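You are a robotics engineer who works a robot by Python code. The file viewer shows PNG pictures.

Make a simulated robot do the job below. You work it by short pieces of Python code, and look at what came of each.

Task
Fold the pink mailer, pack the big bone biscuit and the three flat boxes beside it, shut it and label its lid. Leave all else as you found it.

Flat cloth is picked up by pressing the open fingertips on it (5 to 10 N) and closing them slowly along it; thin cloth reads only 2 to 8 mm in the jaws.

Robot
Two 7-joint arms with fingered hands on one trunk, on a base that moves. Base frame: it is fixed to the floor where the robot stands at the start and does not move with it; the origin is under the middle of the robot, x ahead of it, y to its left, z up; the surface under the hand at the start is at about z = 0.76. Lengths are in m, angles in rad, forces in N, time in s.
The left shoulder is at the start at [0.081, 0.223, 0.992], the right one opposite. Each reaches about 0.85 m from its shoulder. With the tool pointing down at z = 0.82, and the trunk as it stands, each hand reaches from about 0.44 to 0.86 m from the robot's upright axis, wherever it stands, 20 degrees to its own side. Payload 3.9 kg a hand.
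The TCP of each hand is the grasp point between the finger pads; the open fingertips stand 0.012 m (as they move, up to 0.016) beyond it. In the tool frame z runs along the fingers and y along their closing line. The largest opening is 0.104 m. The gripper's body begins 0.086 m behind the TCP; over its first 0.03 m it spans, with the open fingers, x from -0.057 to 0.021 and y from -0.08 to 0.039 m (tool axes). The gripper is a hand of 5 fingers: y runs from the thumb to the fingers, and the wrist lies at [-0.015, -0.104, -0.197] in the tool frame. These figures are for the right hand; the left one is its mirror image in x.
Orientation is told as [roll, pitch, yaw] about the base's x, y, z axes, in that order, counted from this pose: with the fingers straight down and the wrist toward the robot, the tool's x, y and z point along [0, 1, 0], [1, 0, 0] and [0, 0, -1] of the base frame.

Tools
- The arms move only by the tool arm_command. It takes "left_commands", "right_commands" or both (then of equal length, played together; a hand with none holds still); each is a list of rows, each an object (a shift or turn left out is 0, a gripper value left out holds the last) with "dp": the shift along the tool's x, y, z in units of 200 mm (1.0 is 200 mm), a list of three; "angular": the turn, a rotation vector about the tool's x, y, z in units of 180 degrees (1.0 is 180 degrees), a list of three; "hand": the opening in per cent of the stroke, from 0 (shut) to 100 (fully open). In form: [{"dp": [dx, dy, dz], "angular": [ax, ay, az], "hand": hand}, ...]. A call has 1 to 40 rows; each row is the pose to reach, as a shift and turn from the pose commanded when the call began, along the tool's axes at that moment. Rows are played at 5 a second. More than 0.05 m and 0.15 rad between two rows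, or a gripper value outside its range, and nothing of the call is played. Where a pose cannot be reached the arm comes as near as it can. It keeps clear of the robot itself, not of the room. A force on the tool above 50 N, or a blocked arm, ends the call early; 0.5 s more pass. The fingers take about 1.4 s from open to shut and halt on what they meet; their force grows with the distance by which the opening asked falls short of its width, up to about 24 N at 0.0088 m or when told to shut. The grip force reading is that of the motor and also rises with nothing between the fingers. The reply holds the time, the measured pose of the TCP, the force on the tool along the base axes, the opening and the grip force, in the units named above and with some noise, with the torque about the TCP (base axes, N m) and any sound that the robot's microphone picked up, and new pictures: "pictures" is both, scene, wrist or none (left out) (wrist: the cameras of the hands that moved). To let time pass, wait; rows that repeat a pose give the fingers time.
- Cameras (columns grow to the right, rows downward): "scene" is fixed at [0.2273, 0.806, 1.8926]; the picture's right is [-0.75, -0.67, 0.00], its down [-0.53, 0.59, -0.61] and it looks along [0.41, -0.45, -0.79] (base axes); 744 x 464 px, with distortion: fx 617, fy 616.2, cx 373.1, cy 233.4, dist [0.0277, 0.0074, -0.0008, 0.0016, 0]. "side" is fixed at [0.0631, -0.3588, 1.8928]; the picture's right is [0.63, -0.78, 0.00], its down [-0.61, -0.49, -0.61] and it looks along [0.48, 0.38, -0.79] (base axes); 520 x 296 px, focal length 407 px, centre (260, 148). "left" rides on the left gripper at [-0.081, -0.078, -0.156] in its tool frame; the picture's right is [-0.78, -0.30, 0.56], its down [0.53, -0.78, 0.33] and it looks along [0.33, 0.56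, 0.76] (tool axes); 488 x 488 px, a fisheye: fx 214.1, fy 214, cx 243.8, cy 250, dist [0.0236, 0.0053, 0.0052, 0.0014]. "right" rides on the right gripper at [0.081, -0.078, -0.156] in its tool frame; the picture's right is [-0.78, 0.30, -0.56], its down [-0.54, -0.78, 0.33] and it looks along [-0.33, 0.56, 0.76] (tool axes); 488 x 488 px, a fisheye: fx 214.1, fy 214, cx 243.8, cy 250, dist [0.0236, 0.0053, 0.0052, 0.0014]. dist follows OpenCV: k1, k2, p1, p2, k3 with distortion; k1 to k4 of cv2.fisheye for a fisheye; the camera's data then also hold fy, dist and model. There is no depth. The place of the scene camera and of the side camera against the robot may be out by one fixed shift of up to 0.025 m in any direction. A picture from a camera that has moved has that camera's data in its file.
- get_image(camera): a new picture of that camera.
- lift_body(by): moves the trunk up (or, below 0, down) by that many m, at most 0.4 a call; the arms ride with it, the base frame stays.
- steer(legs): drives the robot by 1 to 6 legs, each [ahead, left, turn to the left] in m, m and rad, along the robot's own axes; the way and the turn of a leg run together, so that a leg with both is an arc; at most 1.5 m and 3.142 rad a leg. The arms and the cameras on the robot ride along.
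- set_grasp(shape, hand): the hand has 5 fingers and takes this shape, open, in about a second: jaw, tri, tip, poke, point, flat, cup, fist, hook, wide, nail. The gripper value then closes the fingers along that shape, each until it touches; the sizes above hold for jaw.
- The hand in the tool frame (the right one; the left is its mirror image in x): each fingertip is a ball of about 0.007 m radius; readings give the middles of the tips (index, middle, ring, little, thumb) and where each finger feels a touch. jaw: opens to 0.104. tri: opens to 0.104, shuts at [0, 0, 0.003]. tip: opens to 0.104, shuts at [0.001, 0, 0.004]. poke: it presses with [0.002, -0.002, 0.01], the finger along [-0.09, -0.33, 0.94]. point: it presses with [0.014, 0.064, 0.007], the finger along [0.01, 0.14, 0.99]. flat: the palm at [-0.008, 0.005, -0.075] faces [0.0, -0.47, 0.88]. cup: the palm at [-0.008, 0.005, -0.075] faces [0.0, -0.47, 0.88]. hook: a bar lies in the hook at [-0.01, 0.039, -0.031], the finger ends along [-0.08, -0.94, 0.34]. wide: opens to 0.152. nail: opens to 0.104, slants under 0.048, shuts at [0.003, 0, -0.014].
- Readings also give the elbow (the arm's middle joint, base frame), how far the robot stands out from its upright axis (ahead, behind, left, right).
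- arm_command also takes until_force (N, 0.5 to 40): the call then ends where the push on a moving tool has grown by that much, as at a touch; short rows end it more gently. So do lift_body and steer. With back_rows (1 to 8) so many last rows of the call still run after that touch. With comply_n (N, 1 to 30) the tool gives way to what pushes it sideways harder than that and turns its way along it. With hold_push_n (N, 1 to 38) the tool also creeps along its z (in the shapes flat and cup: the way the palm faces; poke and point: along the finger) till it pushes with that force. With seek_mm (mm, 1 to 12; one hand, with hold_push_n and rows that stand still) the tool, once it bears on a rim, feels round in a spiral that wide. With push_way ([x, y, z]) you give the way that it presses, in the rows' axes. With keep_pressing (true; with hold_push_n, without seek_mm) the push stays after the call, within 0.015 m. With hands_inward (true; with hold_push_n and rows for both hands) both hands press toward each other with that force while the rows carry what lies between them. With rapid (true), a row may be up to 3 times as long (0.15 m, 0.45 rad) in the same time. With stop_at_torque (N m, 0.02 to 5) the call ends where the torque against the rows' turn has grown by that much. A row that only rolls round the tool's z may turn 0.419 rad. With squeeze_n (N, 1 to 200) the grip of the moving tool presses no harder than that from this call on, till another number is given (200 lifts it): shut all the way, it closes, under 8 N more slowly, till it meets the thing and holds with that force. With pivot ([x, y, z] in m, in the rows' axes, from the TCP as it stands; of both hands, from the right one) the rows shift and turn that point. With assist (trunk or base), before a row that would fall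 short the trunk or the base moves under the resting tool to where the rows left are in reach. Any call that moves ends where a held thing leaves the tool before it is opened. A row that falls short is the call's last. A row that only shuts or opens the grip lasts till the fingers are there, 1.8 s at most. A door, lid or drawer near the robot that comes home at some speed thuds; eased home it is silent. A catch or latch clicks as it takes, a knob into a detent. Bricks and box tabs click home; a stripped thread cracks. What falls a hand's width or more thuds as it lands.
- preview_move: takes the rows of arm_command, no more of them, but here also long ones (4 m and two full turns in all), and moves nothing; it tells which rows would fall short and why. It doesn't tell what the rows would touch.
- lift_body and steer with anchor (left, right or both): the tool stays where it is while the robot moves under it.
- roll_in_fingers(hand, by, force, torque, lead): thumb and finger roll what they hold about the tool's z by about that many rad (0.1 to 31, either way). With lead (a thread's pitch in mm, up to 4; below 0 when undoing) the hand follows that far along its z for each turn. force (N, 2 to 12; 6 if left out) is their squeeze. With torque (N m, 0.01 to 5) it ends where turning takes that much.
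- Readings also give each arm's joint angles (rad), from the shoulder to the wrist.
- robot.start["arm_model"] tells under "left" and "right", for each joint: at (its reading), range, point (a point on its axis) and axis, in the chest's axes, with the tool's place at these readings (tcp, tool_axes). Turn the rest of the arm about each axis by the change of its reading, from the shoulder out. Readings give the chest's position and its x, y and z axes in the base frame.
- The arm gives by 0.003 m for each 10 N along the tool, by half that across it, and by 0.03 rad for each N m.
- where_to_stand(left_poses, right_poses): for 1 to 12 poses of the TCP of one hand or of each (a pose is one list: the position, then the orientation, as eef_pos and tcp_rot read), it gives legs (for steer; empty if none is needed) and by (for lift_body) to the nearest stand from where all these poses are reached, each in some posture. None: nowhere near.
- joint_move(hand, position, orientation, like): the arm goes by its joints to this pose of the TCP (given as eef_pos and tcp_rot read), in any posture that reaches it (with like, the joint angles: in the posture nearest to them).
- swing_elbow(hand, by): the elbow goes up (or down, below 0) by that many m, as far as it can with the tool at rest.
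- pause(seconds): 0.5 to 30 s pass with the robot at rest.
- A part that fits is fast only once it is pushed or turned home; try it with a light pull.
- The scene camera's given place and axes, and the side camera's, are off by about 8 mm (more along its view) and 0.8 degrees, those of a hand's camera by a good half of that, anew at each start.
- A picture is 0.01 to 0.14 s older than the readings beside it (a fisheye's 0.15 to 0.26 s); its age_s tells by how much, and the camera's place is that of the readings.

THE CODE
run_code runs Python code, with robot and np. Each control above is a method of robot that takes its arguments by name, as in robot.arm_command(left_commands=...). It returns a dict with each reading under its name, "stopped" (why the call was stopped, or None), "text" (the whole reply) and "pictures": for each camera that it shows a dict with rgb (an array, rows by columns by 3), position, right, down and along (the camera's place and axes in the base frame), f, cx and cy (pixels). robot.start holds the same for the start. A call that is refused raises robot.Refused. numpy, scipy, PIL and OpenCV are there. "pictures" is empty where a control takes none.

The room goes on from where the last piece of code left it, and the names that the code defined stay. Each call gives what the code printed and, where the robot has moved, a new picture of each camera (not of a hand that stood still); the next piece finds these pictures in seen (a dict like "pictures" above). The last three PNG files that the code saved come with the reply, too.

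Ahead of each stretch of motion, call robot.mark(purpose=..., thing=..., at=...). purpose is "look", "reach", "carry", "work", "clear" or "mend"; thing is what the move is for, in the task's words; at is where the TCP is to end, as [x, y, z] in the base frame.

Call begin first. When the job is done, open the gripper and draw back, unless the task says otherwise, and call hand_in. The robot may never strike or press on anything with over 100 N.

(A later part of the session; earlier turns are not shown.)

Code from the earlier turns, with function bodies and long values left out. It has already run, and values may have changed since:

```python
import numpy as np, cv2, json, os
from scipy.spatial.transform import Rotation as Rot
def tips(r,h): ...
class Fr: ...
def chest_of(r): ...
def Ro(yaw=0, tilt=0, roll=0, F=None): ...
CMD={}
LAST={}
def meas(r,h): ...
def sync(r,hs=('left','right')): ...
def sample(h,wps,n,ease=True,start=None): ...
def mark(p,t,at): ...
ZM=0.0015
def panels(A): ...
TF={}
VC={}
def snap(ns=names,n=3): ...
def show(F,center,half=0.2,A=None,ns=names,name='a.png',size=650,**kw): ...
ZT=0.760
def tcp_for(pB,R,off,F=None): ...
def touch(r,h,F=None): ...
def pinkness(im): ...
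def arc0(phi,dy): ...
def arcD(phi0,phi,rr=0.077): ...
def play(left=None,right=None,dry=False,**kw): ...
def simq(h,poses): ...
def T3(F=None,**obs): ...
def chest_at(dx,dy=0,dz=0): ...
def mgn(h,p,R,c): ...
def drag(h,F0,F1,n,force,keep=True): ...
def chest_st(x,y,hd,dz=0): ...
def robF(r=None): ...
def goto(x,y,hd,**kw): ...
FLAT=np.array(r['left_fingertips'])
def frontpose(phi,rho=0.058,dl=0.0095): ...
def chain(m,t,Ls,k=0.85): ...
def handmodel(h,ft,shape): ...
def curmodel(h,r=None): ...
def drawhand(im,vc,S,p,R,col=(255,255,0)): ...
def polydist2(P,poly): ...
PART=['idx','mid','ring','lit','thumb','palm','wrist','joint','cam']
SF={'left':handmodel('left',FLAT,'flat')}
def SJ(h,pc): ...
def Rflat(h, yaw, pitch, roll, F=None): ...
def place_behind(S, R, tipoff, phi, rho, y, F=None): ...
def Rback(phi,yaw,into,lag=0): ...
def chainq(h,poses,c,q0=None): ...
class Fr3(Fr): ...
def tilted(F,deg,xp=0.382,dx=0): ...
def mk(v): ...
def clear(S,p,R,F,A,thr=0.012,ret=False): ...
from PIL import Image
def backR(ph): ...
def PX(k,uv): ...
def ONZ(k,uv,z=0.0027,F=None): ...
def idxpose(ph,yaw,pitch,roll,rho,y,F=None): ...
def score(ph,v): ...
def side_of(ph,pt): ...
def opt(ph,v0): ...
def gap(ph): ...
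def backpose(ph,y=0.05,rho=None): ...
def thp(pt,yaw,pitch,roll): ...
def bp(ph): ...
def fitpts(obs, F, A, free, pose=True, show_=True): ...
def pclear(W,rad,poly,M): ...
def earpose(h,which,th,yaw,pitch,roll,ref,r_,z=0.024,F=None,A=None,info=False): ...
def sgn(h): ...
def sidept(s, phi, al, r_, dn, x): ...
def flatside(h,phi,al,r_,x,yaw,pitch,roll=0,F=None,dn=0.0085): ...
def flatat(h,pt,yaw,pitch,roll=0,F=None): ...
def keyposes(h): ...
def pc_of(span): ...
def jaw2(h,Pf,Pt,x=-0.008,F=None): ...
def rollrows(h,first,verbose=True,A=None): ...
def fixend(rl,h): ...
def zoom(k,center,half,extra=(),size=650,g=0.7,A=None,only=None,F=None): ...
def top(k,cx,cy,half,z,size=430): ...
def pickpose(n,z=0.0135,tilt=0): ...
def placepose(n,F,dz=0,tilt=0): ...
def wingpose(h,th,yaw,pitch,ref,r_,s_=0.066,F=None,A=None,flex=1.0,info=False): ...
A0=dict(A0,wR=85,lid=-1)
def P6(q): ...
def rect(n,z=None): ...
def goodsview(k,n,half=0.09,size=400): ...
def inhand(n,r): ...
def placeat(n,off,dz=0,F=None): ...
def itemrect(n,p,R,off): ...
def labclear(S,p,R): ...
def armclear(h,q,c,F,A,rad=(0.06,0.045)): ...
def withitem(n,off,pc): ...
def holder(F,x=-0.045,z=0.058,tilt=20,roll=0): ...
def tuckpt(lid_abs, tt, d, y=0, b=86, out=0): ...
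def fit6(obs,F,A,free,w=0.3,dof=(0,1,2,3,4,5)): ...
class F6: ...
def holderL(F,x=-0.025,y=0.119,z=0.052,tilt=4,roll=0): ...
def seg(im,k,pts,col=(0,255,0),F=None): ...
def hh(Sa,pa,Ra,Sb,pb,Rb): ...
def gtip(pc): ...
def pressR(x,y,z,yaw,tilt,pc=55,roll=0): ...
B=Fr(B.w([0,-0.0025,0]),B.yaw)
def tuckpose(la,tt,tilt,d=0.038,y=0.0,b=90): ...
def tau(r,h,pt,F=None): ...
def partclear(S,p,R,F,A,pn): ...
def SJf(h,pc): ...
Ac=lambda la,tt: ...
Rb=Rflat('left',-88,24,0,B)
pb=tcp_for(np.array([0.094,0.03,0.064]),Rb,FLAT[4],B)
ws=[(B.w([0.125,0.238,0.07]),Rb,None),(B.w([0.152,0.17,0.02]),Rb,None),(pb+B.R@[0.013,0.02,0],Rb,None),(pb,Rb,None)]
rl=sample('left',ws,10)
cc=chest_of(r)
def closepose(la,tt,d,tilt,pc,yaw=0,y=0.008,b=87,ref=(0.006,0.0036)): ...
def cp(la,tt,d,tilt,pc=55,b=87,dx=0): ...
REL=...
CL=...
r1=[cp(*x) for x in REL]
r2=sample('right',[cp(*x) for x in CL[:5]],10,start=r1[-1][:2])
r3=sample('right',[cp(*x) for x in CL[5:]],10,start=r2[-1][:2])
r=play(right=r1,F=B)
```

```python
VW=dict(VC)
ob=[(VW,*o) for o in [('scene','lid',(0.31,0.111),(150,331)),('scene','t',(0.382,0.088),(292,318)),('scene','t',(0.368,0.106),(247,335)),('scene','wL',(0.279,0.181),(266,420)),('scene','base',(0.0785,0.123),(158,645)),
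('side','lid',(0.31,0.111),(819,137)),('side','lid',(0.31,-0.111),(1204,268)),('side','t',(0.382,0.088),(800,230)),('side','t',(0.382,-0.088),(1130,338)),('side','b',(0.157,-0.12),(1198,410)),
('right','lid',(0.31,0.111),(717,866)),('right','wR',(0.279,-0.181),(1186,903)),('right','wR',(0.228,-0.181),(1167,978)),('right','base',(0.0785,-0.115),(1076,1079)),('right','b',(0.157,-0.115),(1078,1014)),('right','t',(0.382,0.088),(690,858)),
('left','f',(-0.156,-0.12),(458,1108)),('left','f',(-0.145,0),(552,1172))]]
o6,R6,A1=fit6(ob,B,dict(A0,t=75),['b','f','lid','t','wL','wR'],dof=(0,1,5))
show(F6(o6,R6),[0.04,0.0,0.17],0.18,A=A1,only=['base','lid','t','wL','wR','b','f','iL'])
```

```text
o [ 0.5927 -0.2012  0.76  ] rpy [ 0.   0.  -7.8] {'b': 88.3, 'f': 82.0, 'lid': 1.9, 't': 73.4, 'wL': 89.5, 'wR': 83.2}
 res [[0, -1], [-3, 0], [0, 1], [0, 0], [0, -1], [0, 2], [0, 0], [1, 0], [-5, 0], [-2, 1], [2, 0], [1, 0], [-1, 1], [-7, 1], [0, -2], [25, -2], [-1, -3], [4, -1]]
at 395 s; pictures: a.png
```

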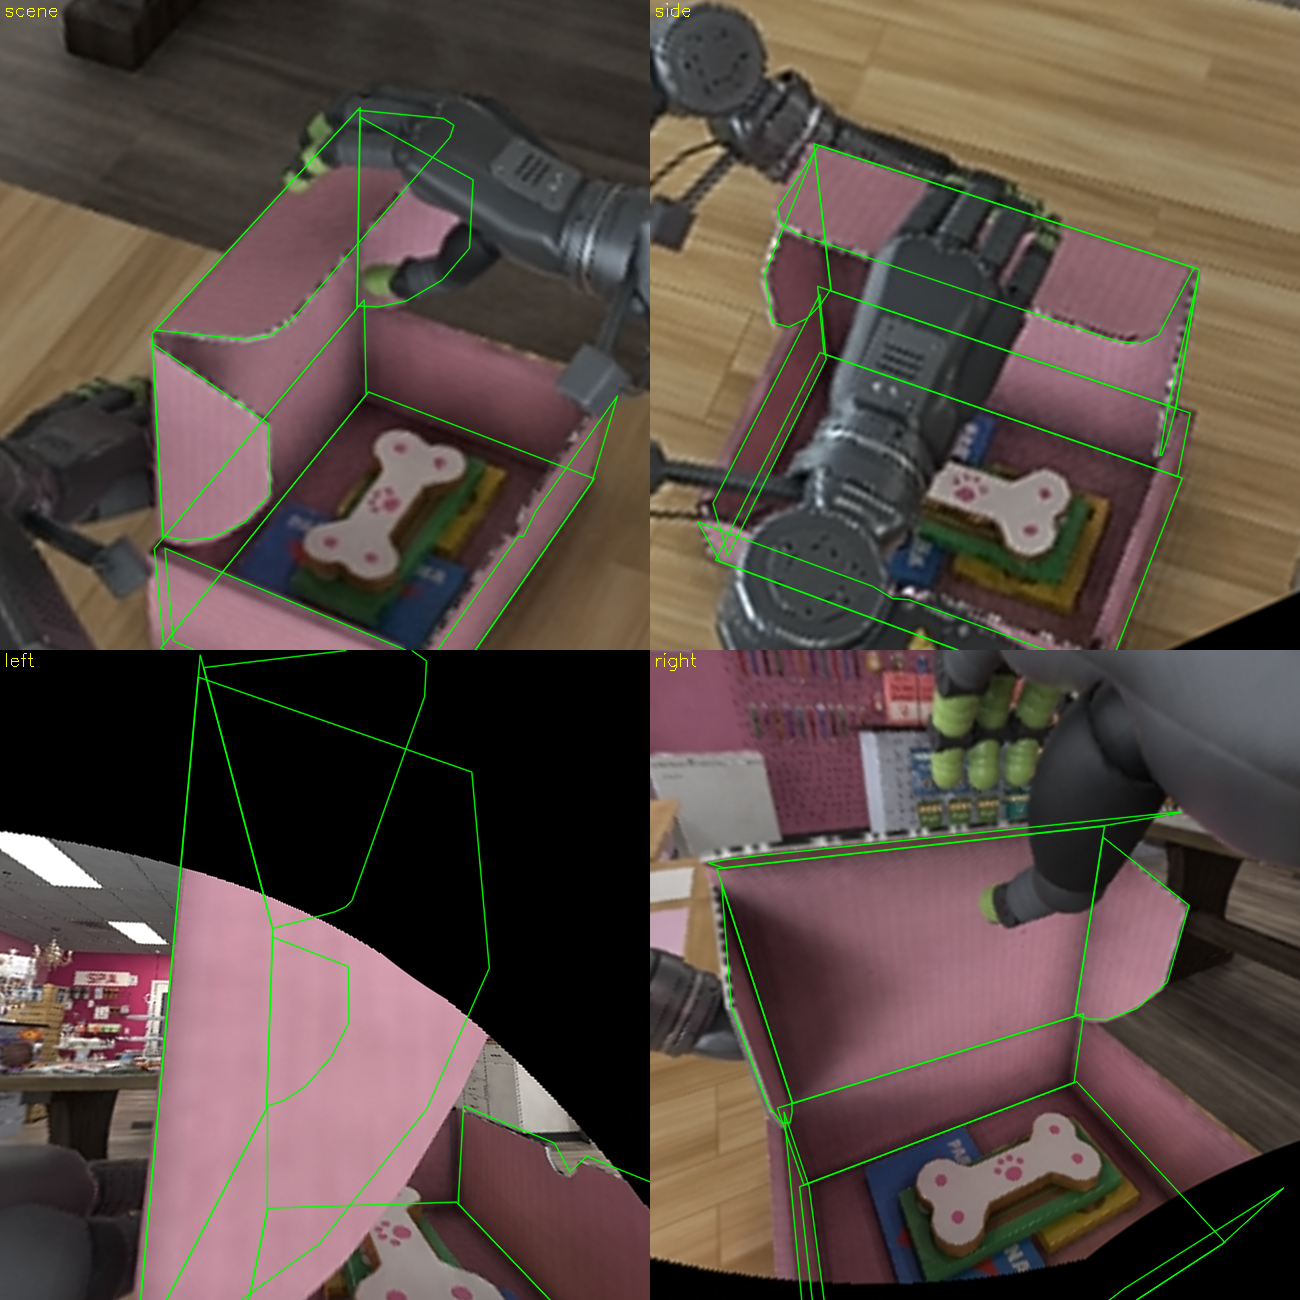

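```python
B=Fr([0.5925,-0.2005,ZT],np.radians(-8.0)); A0.update(b=88,f=84,lid=2,t=73,wL=89.5,wR=84)
sync(LAST['r'],('right',))
CL=[(90,70,0.052,50),(93,81,0.051,48),(101,87,0.049,46),(112,89,0.047,44),(122,90,0.0455,42),(134,92,0.0435,39),(146,95,0.0415,36),(153,96,0.040,35),(161,96,0.039,34)]
r2=sample('right',[cp(*x,b=88) for x in CL[:5]],11)
r=play(right=r2+[r2[-1]],F=B); print(B.l(tips(r,'right')).round(4)[:2],touch(r,'right',B),touch(r,'left',B))
print('tuck',tau(r,'right',tuckpt(122,0,0,0,88)),'lid',tau(r,'right',[0.081,0,0.08]))
snap(n=2); show(B,[0.02,0.0,0.12],0.17,A=dict(A0,lid=34,t=90),only=['base','lid','t','wL','wR','f','iL','iR'])
```

```text
t 397.2 stopped: None
  left w [ 0.7356 -0.1444  0.7662] ('B', array([0.1339, 0.0755, 0.0062])) rpy [  0.1 -13.6 -96.9] F [-0.3, 0.2, -0.6] M [0.0, 0.03, 0.0] gap 0.0963 gf 0.0 q [1.724, 0.482, -1.532, 0.885, 2.309, -1.052, -1.197]
  right w [ 0.5237 -0.1923  0.9312] ('B', array([-0.0693, -0.0015,  0.1712])) rpy [  0.2 -42.2  -8.1] F [0.1, -0.5, 2.2] M [0.01, -0.08, 0.01] gap 0.0561 gf 0.1 q [1.665, 0.45, -1.342, 2.4, 0.166, -1.759, 1.388]
   right_touch : [None, [-0.0083, 0.0329, 0.0116], None, None, None]
   right joints allow a turn about the tool's z of : [0.349, -4.887]
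[[-0.0399  0.0043  0.1914]
 [-0.0417 -0.012   0.1913]] [None, [-0.0371, -0.0098, 0.1847], None, None, None] None
tuck (array([-0.001,  0.068,  0.044]), array([ 0.17, -0.48,  2.2 ])) lid (array([0.062, 0.268, 0.083]), array([ 0.17, -0.48,  2.2 ]))
at 397 s; pictures: scene, right, side, a.png
```

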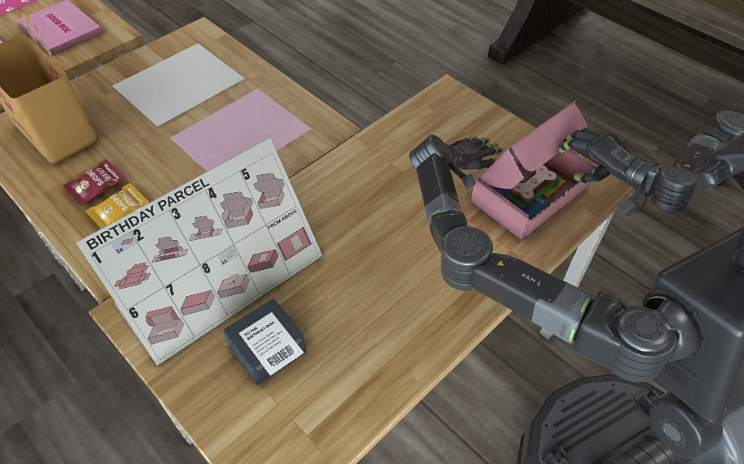

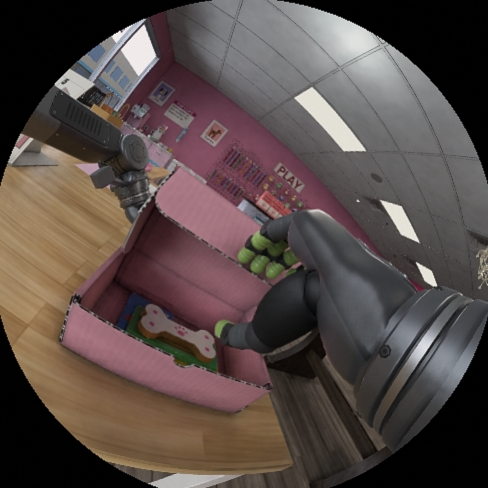

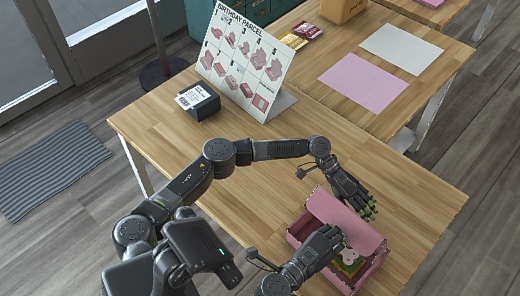

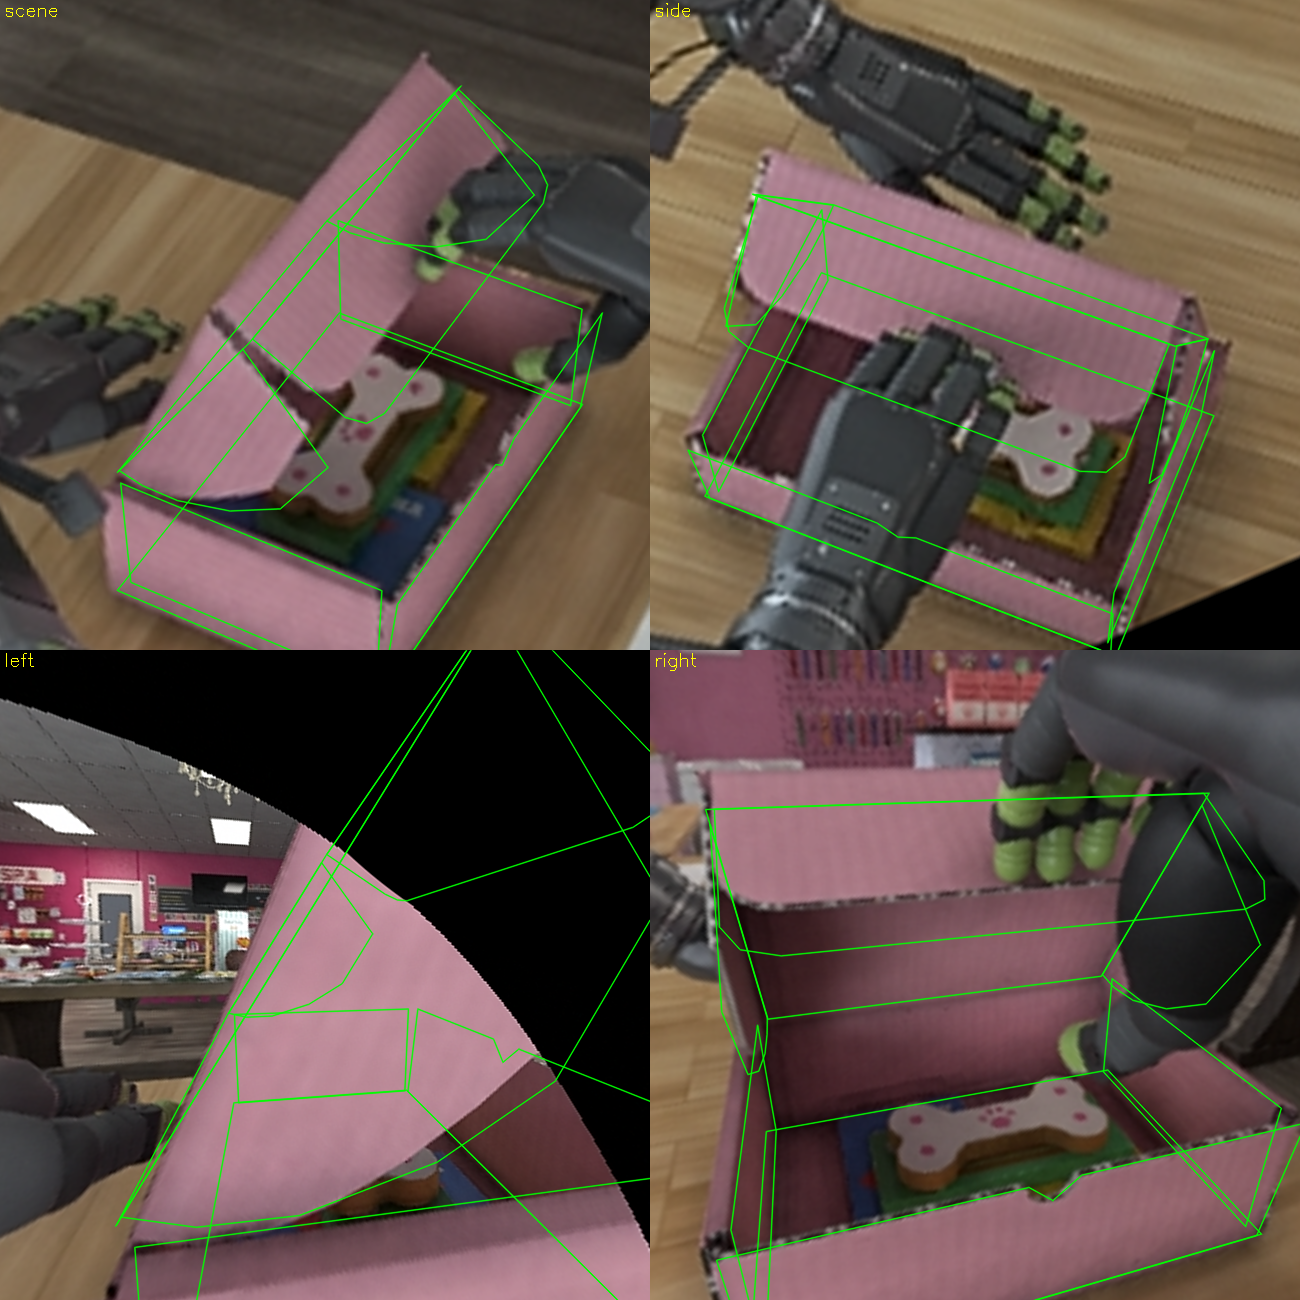

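```python
VW=dict(VC)
ob=[(VW,*o) for o in [('scene','lid',(0.31,0.111),(214,312)),('scene','lid',(0.31,-0.111),(425,55)),('scene','t',(0.382,0.088),(348,380)),('scene','wL',(0.279,0.181),(309,425)),('scene','wL',(0.228,0.181),(272,489)),('scene','base',(0.0785,0.123),(112,588)),('scene','oL',(-0.079,0.201),(381,607)),
('side','lid',(0.31,0.111),(767,153)),('side','lid',(0.31,-0.111),(1192,298)),('side','t',(0.382,0.088),(768,302)),('side','t',(0.382,-0.088),(1103,420)),('side','b',(0.157,-0.12),(1226,342)),('side','base',(-0.0785,0.123),(705,493)),
('right','lid',(0.31,0.111),(709,772)),('right','t',(0.382,0.088),(772,907)),('right','f',(-0.145,0),(1055,1200)),('right','f',(-0.156,0.12),(716,1257)),('right','base',(-0.0785,-0.12),(1260,1235))]]
o6,R6,A1=fit6(ob,B,dict(A0,lid=28,t=88),['b','f','lid','t','wL'],dof=(0,1,5))
Bt=F6(o6,R6); panels(A1)
for tp in Bt.l(tips(r,'right'))[:3]: q=np.linalg.inv(TF['t'])@np.r_[tp,1]; print('d',q[0]-0.31,'n',q[2]-ZM)
ims=[zoom('left',[0.04,0.113,0.09],0.05,F=Bt),zoom('side',[0.04,-0.113,0.10],0.07,F=Bt),zoom('right',[0.03,0.113,0.10],0.06,F=Bt,g=0.55),zoom('scene',[0.04,-0.113,0.10],0.08,F=Bt,A=A1,only=['wR','iR'])]
Image.fromarray(np.vstack([np.hstack(ims[:2]),np.hstack(ims[2:])])).save('a.png')
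```

```text
o [ 0.593  -0.2011  0.76  ] rpy [ 0.   0.  -7.8] {'b': 88.3, 'f': 83.9, 'lid': 24.8, 't': 99.6, 'wL': 90.1}
 res [[-1, -1], [0, 1], [-1, 1], [-1, 3], [0, -3], [3, 1], [0, -3], [1, -2], [0, 0], [-1, 0], [-2, 2], [-1, 1], [0, 2], [0, 1], [3, -1], [0, 0], [1, 1], [-2, -1]]
d 0.06727961755759071 n -0.00834259874956461
d 0.06891362662653827 n -0.009287967666567391
d 0.0670149185541537 n -0.013966562433782496
at 397 s; pictures: a.png
```

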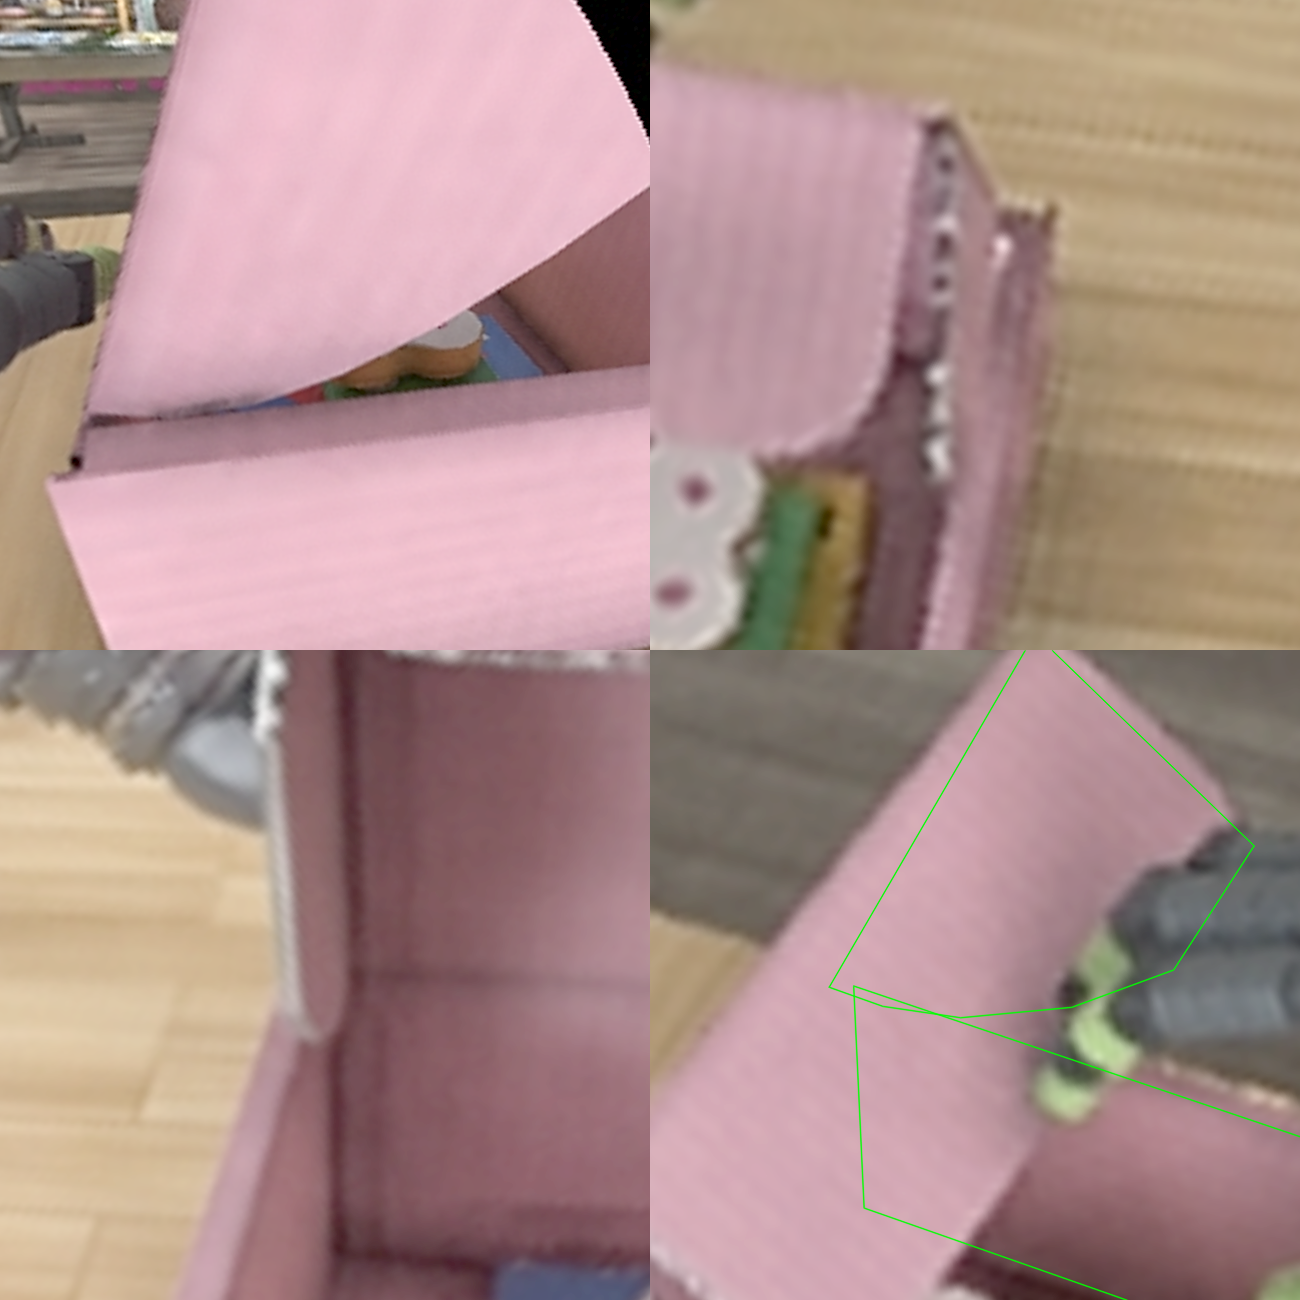

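```python
B=Fr([0.593,-0.2011,ZT],np.radians(-7.8)); A0.update(b=88,f=84,lid=25,t=99,wL=90,wR=85); cc=chest_of(LAST['r'])
def lidpose(la,s,y,yaw=-88,pitch=24,roll=0,b=88,tt=92,gap=0.0,info=False):
    An=dict(A0,b=b,lid=la-b,t=tt); P=panels(An); M=TF['lid'].copy(); S=SF['left']; R=Rflat('left',yaw,pitch,roll,B); off=FLAT[4]
    c0=(M@[0.157+s,y,ZM,1])[:3]; n=-M[:3,2]; W_=B.l((S[:,:3]-off)@R.T+B.o); dl=0.07
    for it in range(40):
        d,i,wl=pclear(W_+c0+dl*n,S[:,3],P['lid'],M)
        if d<0.0002: break
        dl-=d
    p=tcp_for(c0+(dl+gap)*n,R,off,B)
    if info: return p,R,'%s s%.3f y%.3f dl%.3f'%(PART[int(S[i,4])],wl[0]-0.157,wl[1],dl)
    return p,R
PLAN=[(113,99,0.067,42,0.095),(122,92,0.058,41,0.098),(134,90,0.050,39,0.105),(146,94,0.044,36,0.112),(153,95,0.041,35,0.118),(161,94,0.036,34,0.122)]
for la,tt,dd,tl,s in PLAN:
    p,R,inf=lidpose(la,s,0.07,info=True); pr,Rr,_=cp(la,tt,dd,tl,b=88)
    print(la,B.l(p).round(3),inf,mgn('left',p,R,cc),clear(SF['left'],p,R,B,dict(A0,lid=la-88,t=tt),0.012),'|',hh(SF['left'],p,R,SJ('right',55),pr,Rr),B.l(pr).round(3))
for la in (170,180):
  for s in (0.125,0.15):
    p,R,inf=lidpose(la,s,0.07,info=True); print(la,s,B.l(p).round(3),inf,mgn('left',p,R,cc),clear(SF['left'],p,R,B,dict(A0,lid=la-88,t=88),0.012))
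```

```text
113 [0.093 0.115 0.113] thumb s0.095 y0.070 dl0.010 0.63/0.92 lid:thumb-0 wL:thumb+10 | thumb-idx +97 [-0.068  0.002  0.17 ]
122 [0.077 0.115 0.11 ] thumb s0.098 y0.070 dl0.010 0.65/0.92 lid:thumb+0 wL:thumb+11 | thumb-idx +94 [-0.081  0.002  0.163]
134 [0.055 0.115 0.104] thumb s0.105 y0.070 dl0.010 0.68/0.91 lid:thumb+0 wL:thumb+11 | thumb-idx +87 [-0.096  0.002  0.141]
146 [0.034 0.115 0.092] thumb s0.112 y0.070 dl0.010 0.71/0.90 lid:thumb-0 wL:thumb+11 | thumb-idx +77 [-0.105  0.002  0.113]
153 [0.02  0.115 0.084] thumb s0.118 y0.070 dl0.010 0.74/0.89 lid:thumb-0 wL:thumb+11 | thumb-idx +70 [-0.109  0.002  0.097]
161 [0.009 0.115 0.07 ] idx s0.089 y0.027 dl0.010 0.77/0.88 lid:idx+0 wL:thumb+10 | thumb-idx +65 [-0.112  0.002  0.08 ]
170 0.125 [0.001 0.115 0.058] idx s0.093 y0.027 dl0.015 0.79/0.88 lid:idx+0
170 0.15 [-0.024  0.115  0.062] idx s0.118 y0.027 dl0.015 0.71/0.88 lid:idx+0 t:thumb+6
180 0.125 [-0.004  0.115  0.045] mid s0.071 y0.017 dl0.023 0.80/0.87 lid:mid+0
180 0.15 [-0.029  0.115  0.045] mid s0.096 y0.017 dl0.023 0.69/0.87 lid:mid+0
at 397 s; pictures: none, as the robot has not moved
```

```python
sync(LAST['r'],('left',))
p0,R0_=lidpose(113,0.122,0.05,gap=0.006)
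pa,Ra=CMD['left']
la_=sample('left',[(pa+B.R@[-0.004,0.006,0.04],Ra,None),(p0+B.R@[0.016,0,-0.012],R0_,None),(p0,R0_,None)],6)
print([clear(SF['left'],p,R,B,A0,0.008) for p,R,h in la_])
PLAN=[(114,99,0.066,42),(118,97,0.062,42),(123,95,0.057,41),(129,94,0.053,40),(135,94,0.050,39),(141,94,0.047,37.5),(146,95,0.045,36)]
lb=[(*lidpose(la,0.122,0.05),None) for la,tt,dd,tl in PLAN]; rb=[cp(la,tt,dd,tl,b=88) for la,tt,dd,tl in PLAN]
print([hh(SF['left'],a[0],a[1],SJ('right',55),b[0],b[1]) for a,b in zip(lb,rb)], B.l(CMD['right'][0]),B.l(rb[0][0]))
L=la_+lb; Rr=[(*CMD['right'],55)]*len(la_)+rb
d=play(left=L,right=Rr,dry=True)
```

```text
['b:thumb+1 lid:thumb+1', '', '', '', '', 'lid:thumb+6']
['thumb-idx +76', 'thumb-idx +73', 'thumb-idx +70', 'thumb-idx +68', 'thumb-idx +65', 'thumb-idx +61', 'thumb-idx +58'] [-0.0718  0.0028  0.1707] [-0.0693  0.002   0.1688]
PREVIEW 13 rows: every row is in reach
left fingertips at the last pose, as now bent (base frame): [[0.61, -0.196, 0.906], [0.632, -0.208, 0.898], [0.655, -0.203, 0.905], [0.679, -0.181, 0.912], [0.586, -0.15, 0.918]]
right fingertips at the last pose, as now bent (base frame): [[0.521, -0.185, 0.888], [0.517, -0.202, 0.887], [0.514, -0.218, 0.892], [0.507, -0.233, 0.903], [0.461, -0.183, 0.846]]
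at 397 s; pictures: scene, side
```

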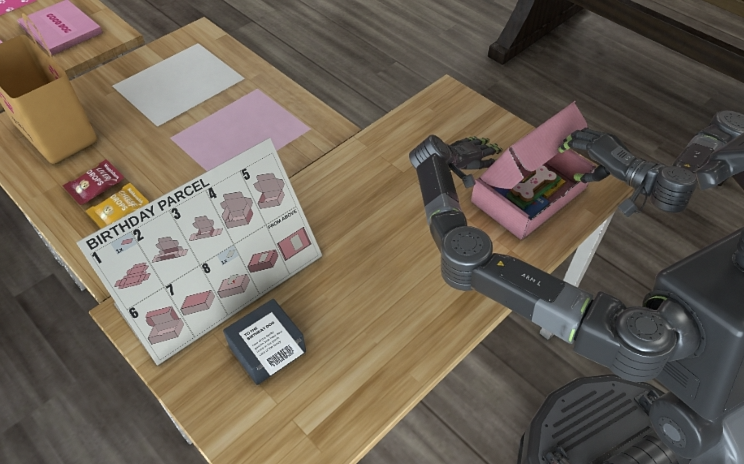

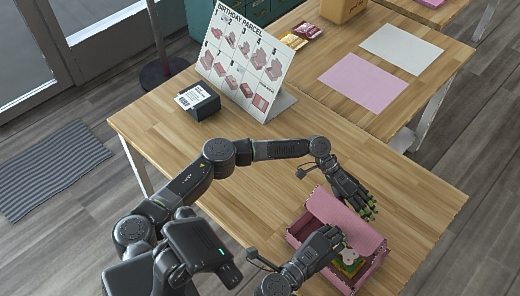

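```python
sync(LAST['r'],('right',)); ey=B.R@[0,1,0]
la_=sample('left',[(pa+B.R@[0.002,0.006,0.04],Ra,None),(p0+B.R@[0.016,0,-0.012],R0_,None),(p0,R0_,None)],6)
rb=[(p-0.003*ey,R,h) for p,R,h in rb]; rb[0]=(rb[0][0]+[0,0,0.002],*rb[0][1:])
L=la_+lb; Rr=[(*CMD['right'],55)]*len(la_)+rb
r=play(left=L,right=Rr,F=B); print(B.l(tips(r,'right')).round(4)[:2],touch(r,'right',B),touch(r,'left',B))
snap(n=2); show(B,[0.0,0.0,0.10],0.17,A=dict(A0,lid=58,t=95),only=['base','lid','t','wL','wR','f'])
```

```text
t 400.9 stopped: None
  left w [ 0.6306 -0.1096  0.8569] ('B', array([0.0248, 0.0958, 0.0969])) rpy [ -0.1 -13.8 -95.7] F [1.4, 0.8, 1.6] M [-0.06, 0.11, 0.06] gap 0.0963 gf 0.2 q [1.922, 0.819, -1.593, 1.581, 2.194, -0.895, -0.752]
  right w [ 0.4869 -0.1855  0.8698] ('B', array([-0.1072,  0.0011,  0.1098])) rpy [ -0.1 -35.9  -7.7] F [0.4, 0.1, -0.2] M [0.02, 0.01, -0.02] gap 0.0566 gf 0.1 q [1.557, 0.45, -1.431, 2.478, 0.117, -1.833, 1.435]
   left_touch : [None, None, None, None, [-0.0494, 0.0584, -0.0414]]
   left joints allow a turn about the tool's z of : [2.269, -3.84]
   right joints allow a turn about the tool's z of : [0.175, -5.061]
[[-0.0758  0.0069  0.1266]
 [-0.0763 -0.0101  0.1278]] None [None, None, None, None, [-0.0228, 0.0472, 0.1511]]
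at 401 s; pictures: scene, right, left, side, a.png
```

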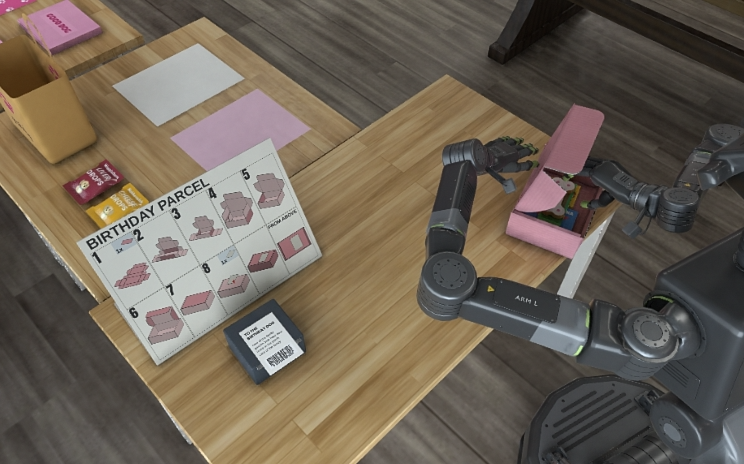

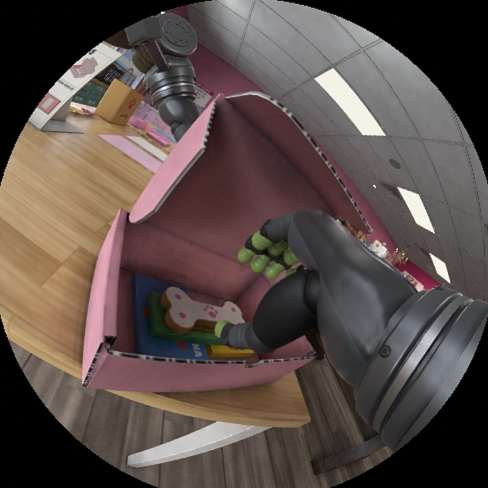

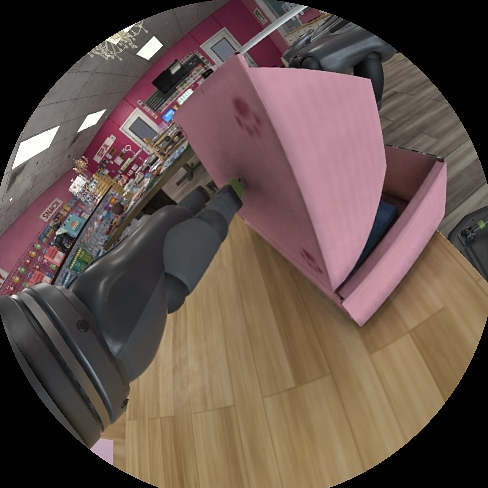

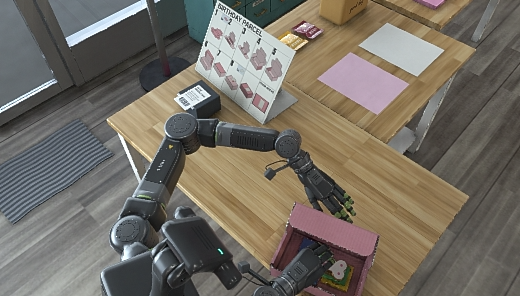

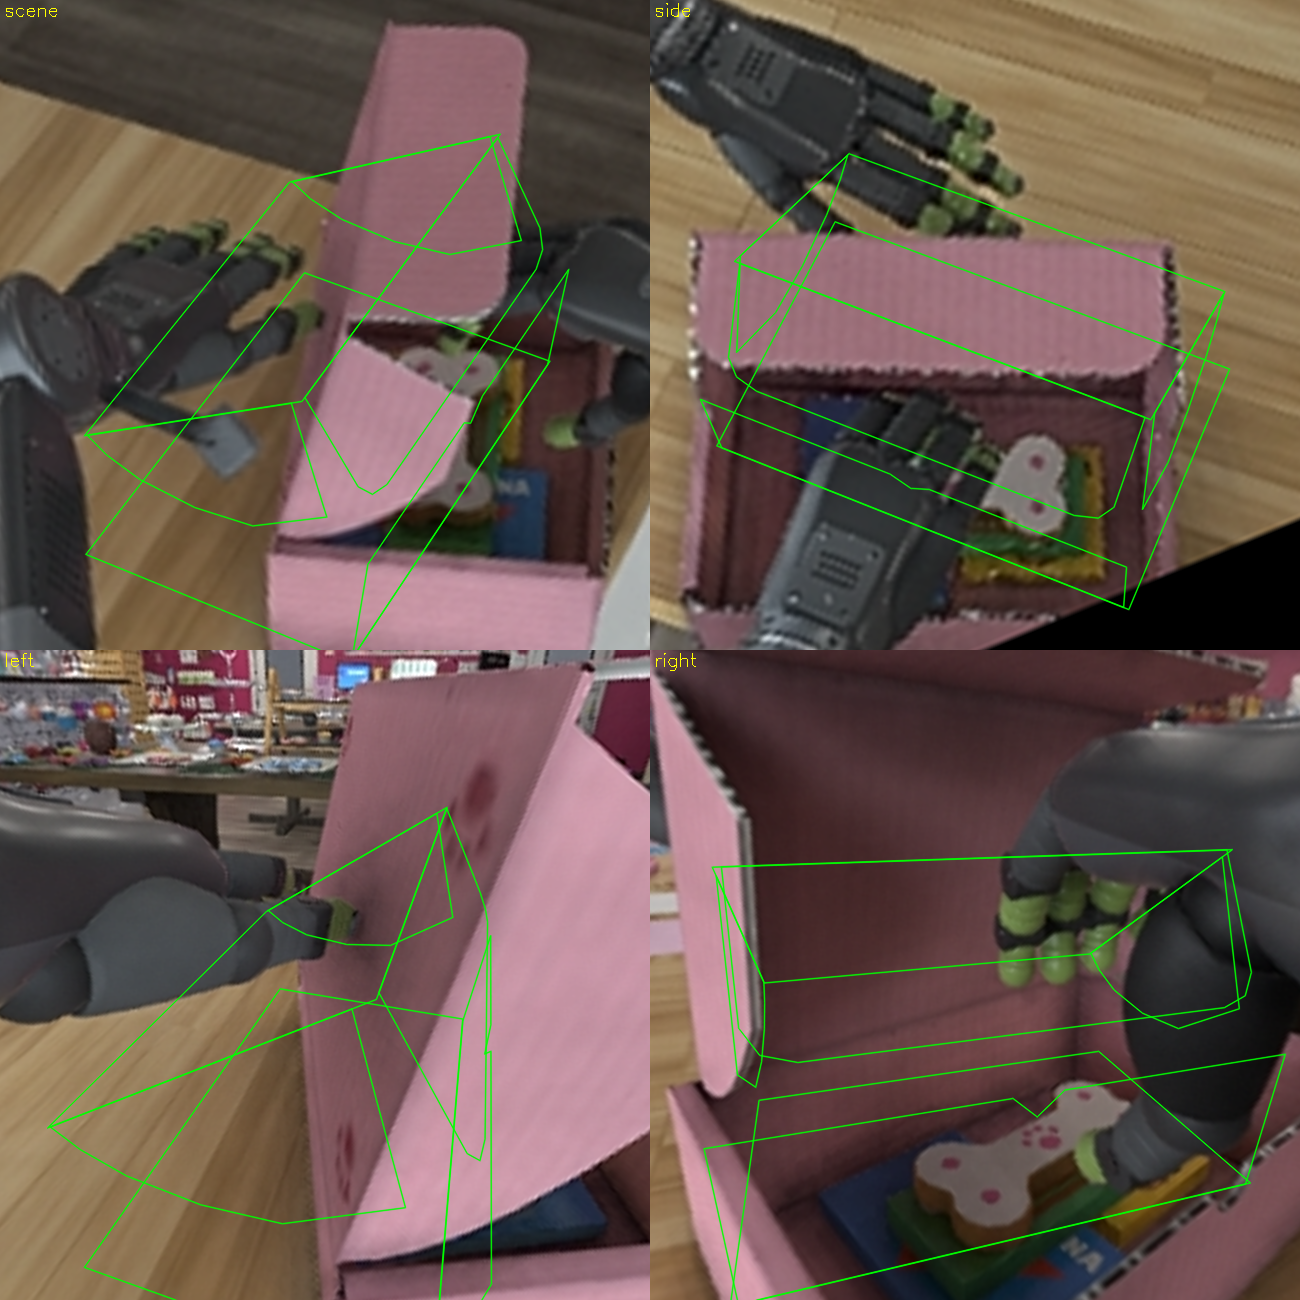

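```python
Bg=Fr([0.515,-0.20,ZT],np.radians(12))
snap(n=4); show(Bg,[0.0,0.0,0.11],{'scene':0.2,'side':0.2,'left':0.22,'right':0.2})
```

```text
at 401 s; pictures: a.png
```

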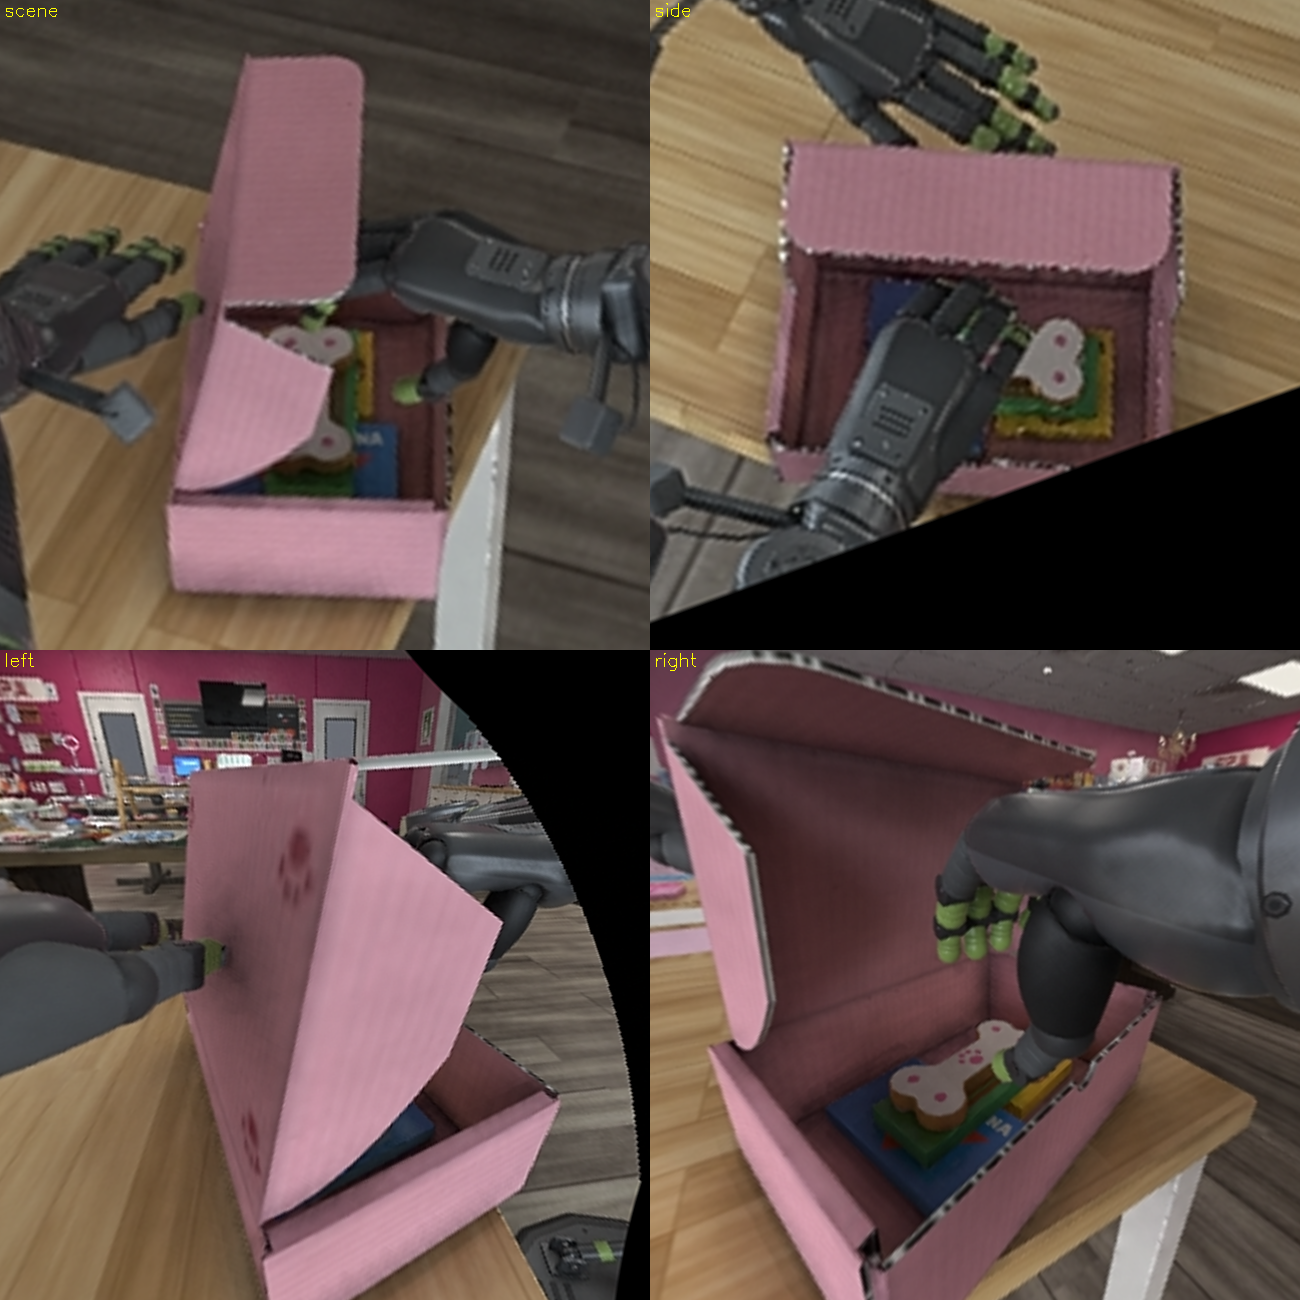

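```python
VW=dict(VC)
ob=[(VW,*o) for o in [('scene','lid',(0.31,0.111),(221,307)),('scene','lid',(0.31,-0.111),(247,57)),('scene','t',(0.382,0.088),(353,276)),('scene','wL',(0.279,0.181),(331,370)),('scene','base',(0.0785,0.123),(176,590)),('scene','base',(-0.0785,0.123),(435,597)),('scene','oL',(-0.079,0.201),(441,513)),('scene','oL',(0.079,0.201),(168,507)),
('side','lid',(0.31,0.111),(787,143)),('side','lid',(0.31,-0.111),(1179,167)),('side','t',(0.382,0.088),(825,254)),('side','t',(0.382,-0.088),(1128,272)),('side','f',(-0.156,0.12),(772,441)),('side','base',(-0.0785,0.123),(783,480)),
('left','lid',(0.31,0.111),(355,762)),('left','lid',(0.31,-0.111),(190,771)),('left','wL',(0.279,0.181),(501,922)),('left','f',(-0.156,0.12),(556,1092)),('left','base',(-0.0785,0.123),(524,1187)),('left','f',(-0.156,-0.12),(468,1028)),
('right','lid',(0.31,0.111),(660,718)),('right','f',(-0.145,0),(1082,1084)),('right','f',(-0.156,0.12),(880,1266)),('right','f',(-0.156,-0.12),(1161,991)),('right','oL',(0.079,0.201),(712,1049)),('right','wL',(0.279,0.181),(752,852))]]
o6,R6,A1=fit6(ob,Bg,dict(A0,lid=15,t=78),['b','f','lid','t','wL'],dof=(0,1,5))
Bt=Fr(o6,Rot.from_matrix(R6).as_euler('xyz')[2]); r=LAST['r']
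print('R tips',Bt.l(tips(r,'right')).round(3)); print('L tips',Bt.l(tips(r,'left')).round(3)); print('robot',Bt.l([0.0545,-0.0178,0.76]).round(3))
for c in ((-0.0785,0.123),(-0.0785,-0.123),(0.0785,0.123),(0,0)):
    w=Bt.w([*c,0]); print(c,w.round(3),'edge margin',round(w[0]-(0.4109+0.075*(w[1]+0.396)),3))
print(clear(SJ('right',55),*meas(r,'right'),Bt,A1,0.04))
show(Bt,[0.0,0.0,0.11],0.2,A=A1,only=['base','lid','t','wL','f','b','oL'])
```

```text
o [ 0.5213 -0.1975  0.76  ] rpy [ 0.   0.  13.7] {'b': 91.7, 'f': 86.4, 'lid': 9.9, 't': 73.8, 'wL': 89.8}
 res [[1, 2], [0, 0], [1, 1], [3, 0], [1, 0], [0, 0], [-1, 0], [2, -1], [-1, -1], [-2, 0], [-8, -1], [1, 1], [-1, 3], [-3, 1], [-4, 1], [0, 1], [-1, -1], [-2, 1], [-6, 0], [-135, -97], [1, 0], [-1, 2], [0, 0], [-1, 4], [0, -1], [-1, 0]]
R tips [[ 0.001  0.014  0.127]
 [-0.006 -0.002  0.128]
 [-0.013 -0.016  0.132]
 [-0.024 -0.029  0.141]
 [-0.056  0.031  0.086]]
L tips [[ 0.087 -0.018  0.144]
 [ 0.106 -0.035  0.135]
 [ 0.129 -0.036  0.143]
 [ 0.157 -0.02   0.15 ]
 [ 0.073  0.033  0.155]]
robot [-0.411  0.285  0.   ]
(-0.0785, 0.123) [ 0.416 -0.097  0.76 ] edge margin -0.017
(-0.0785, -0.123) [ 0.474 -0.336  0.76 ] edge margin 0.059
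(0.0785, 0.123) [ 0.568 -0.059  0.76 ] edge margin 0.132
(0, 0) [ 0.521 -0.197  0.76 ] edge margin 0.095
f:thumb+9
at 401 s; pictures: a.png
```

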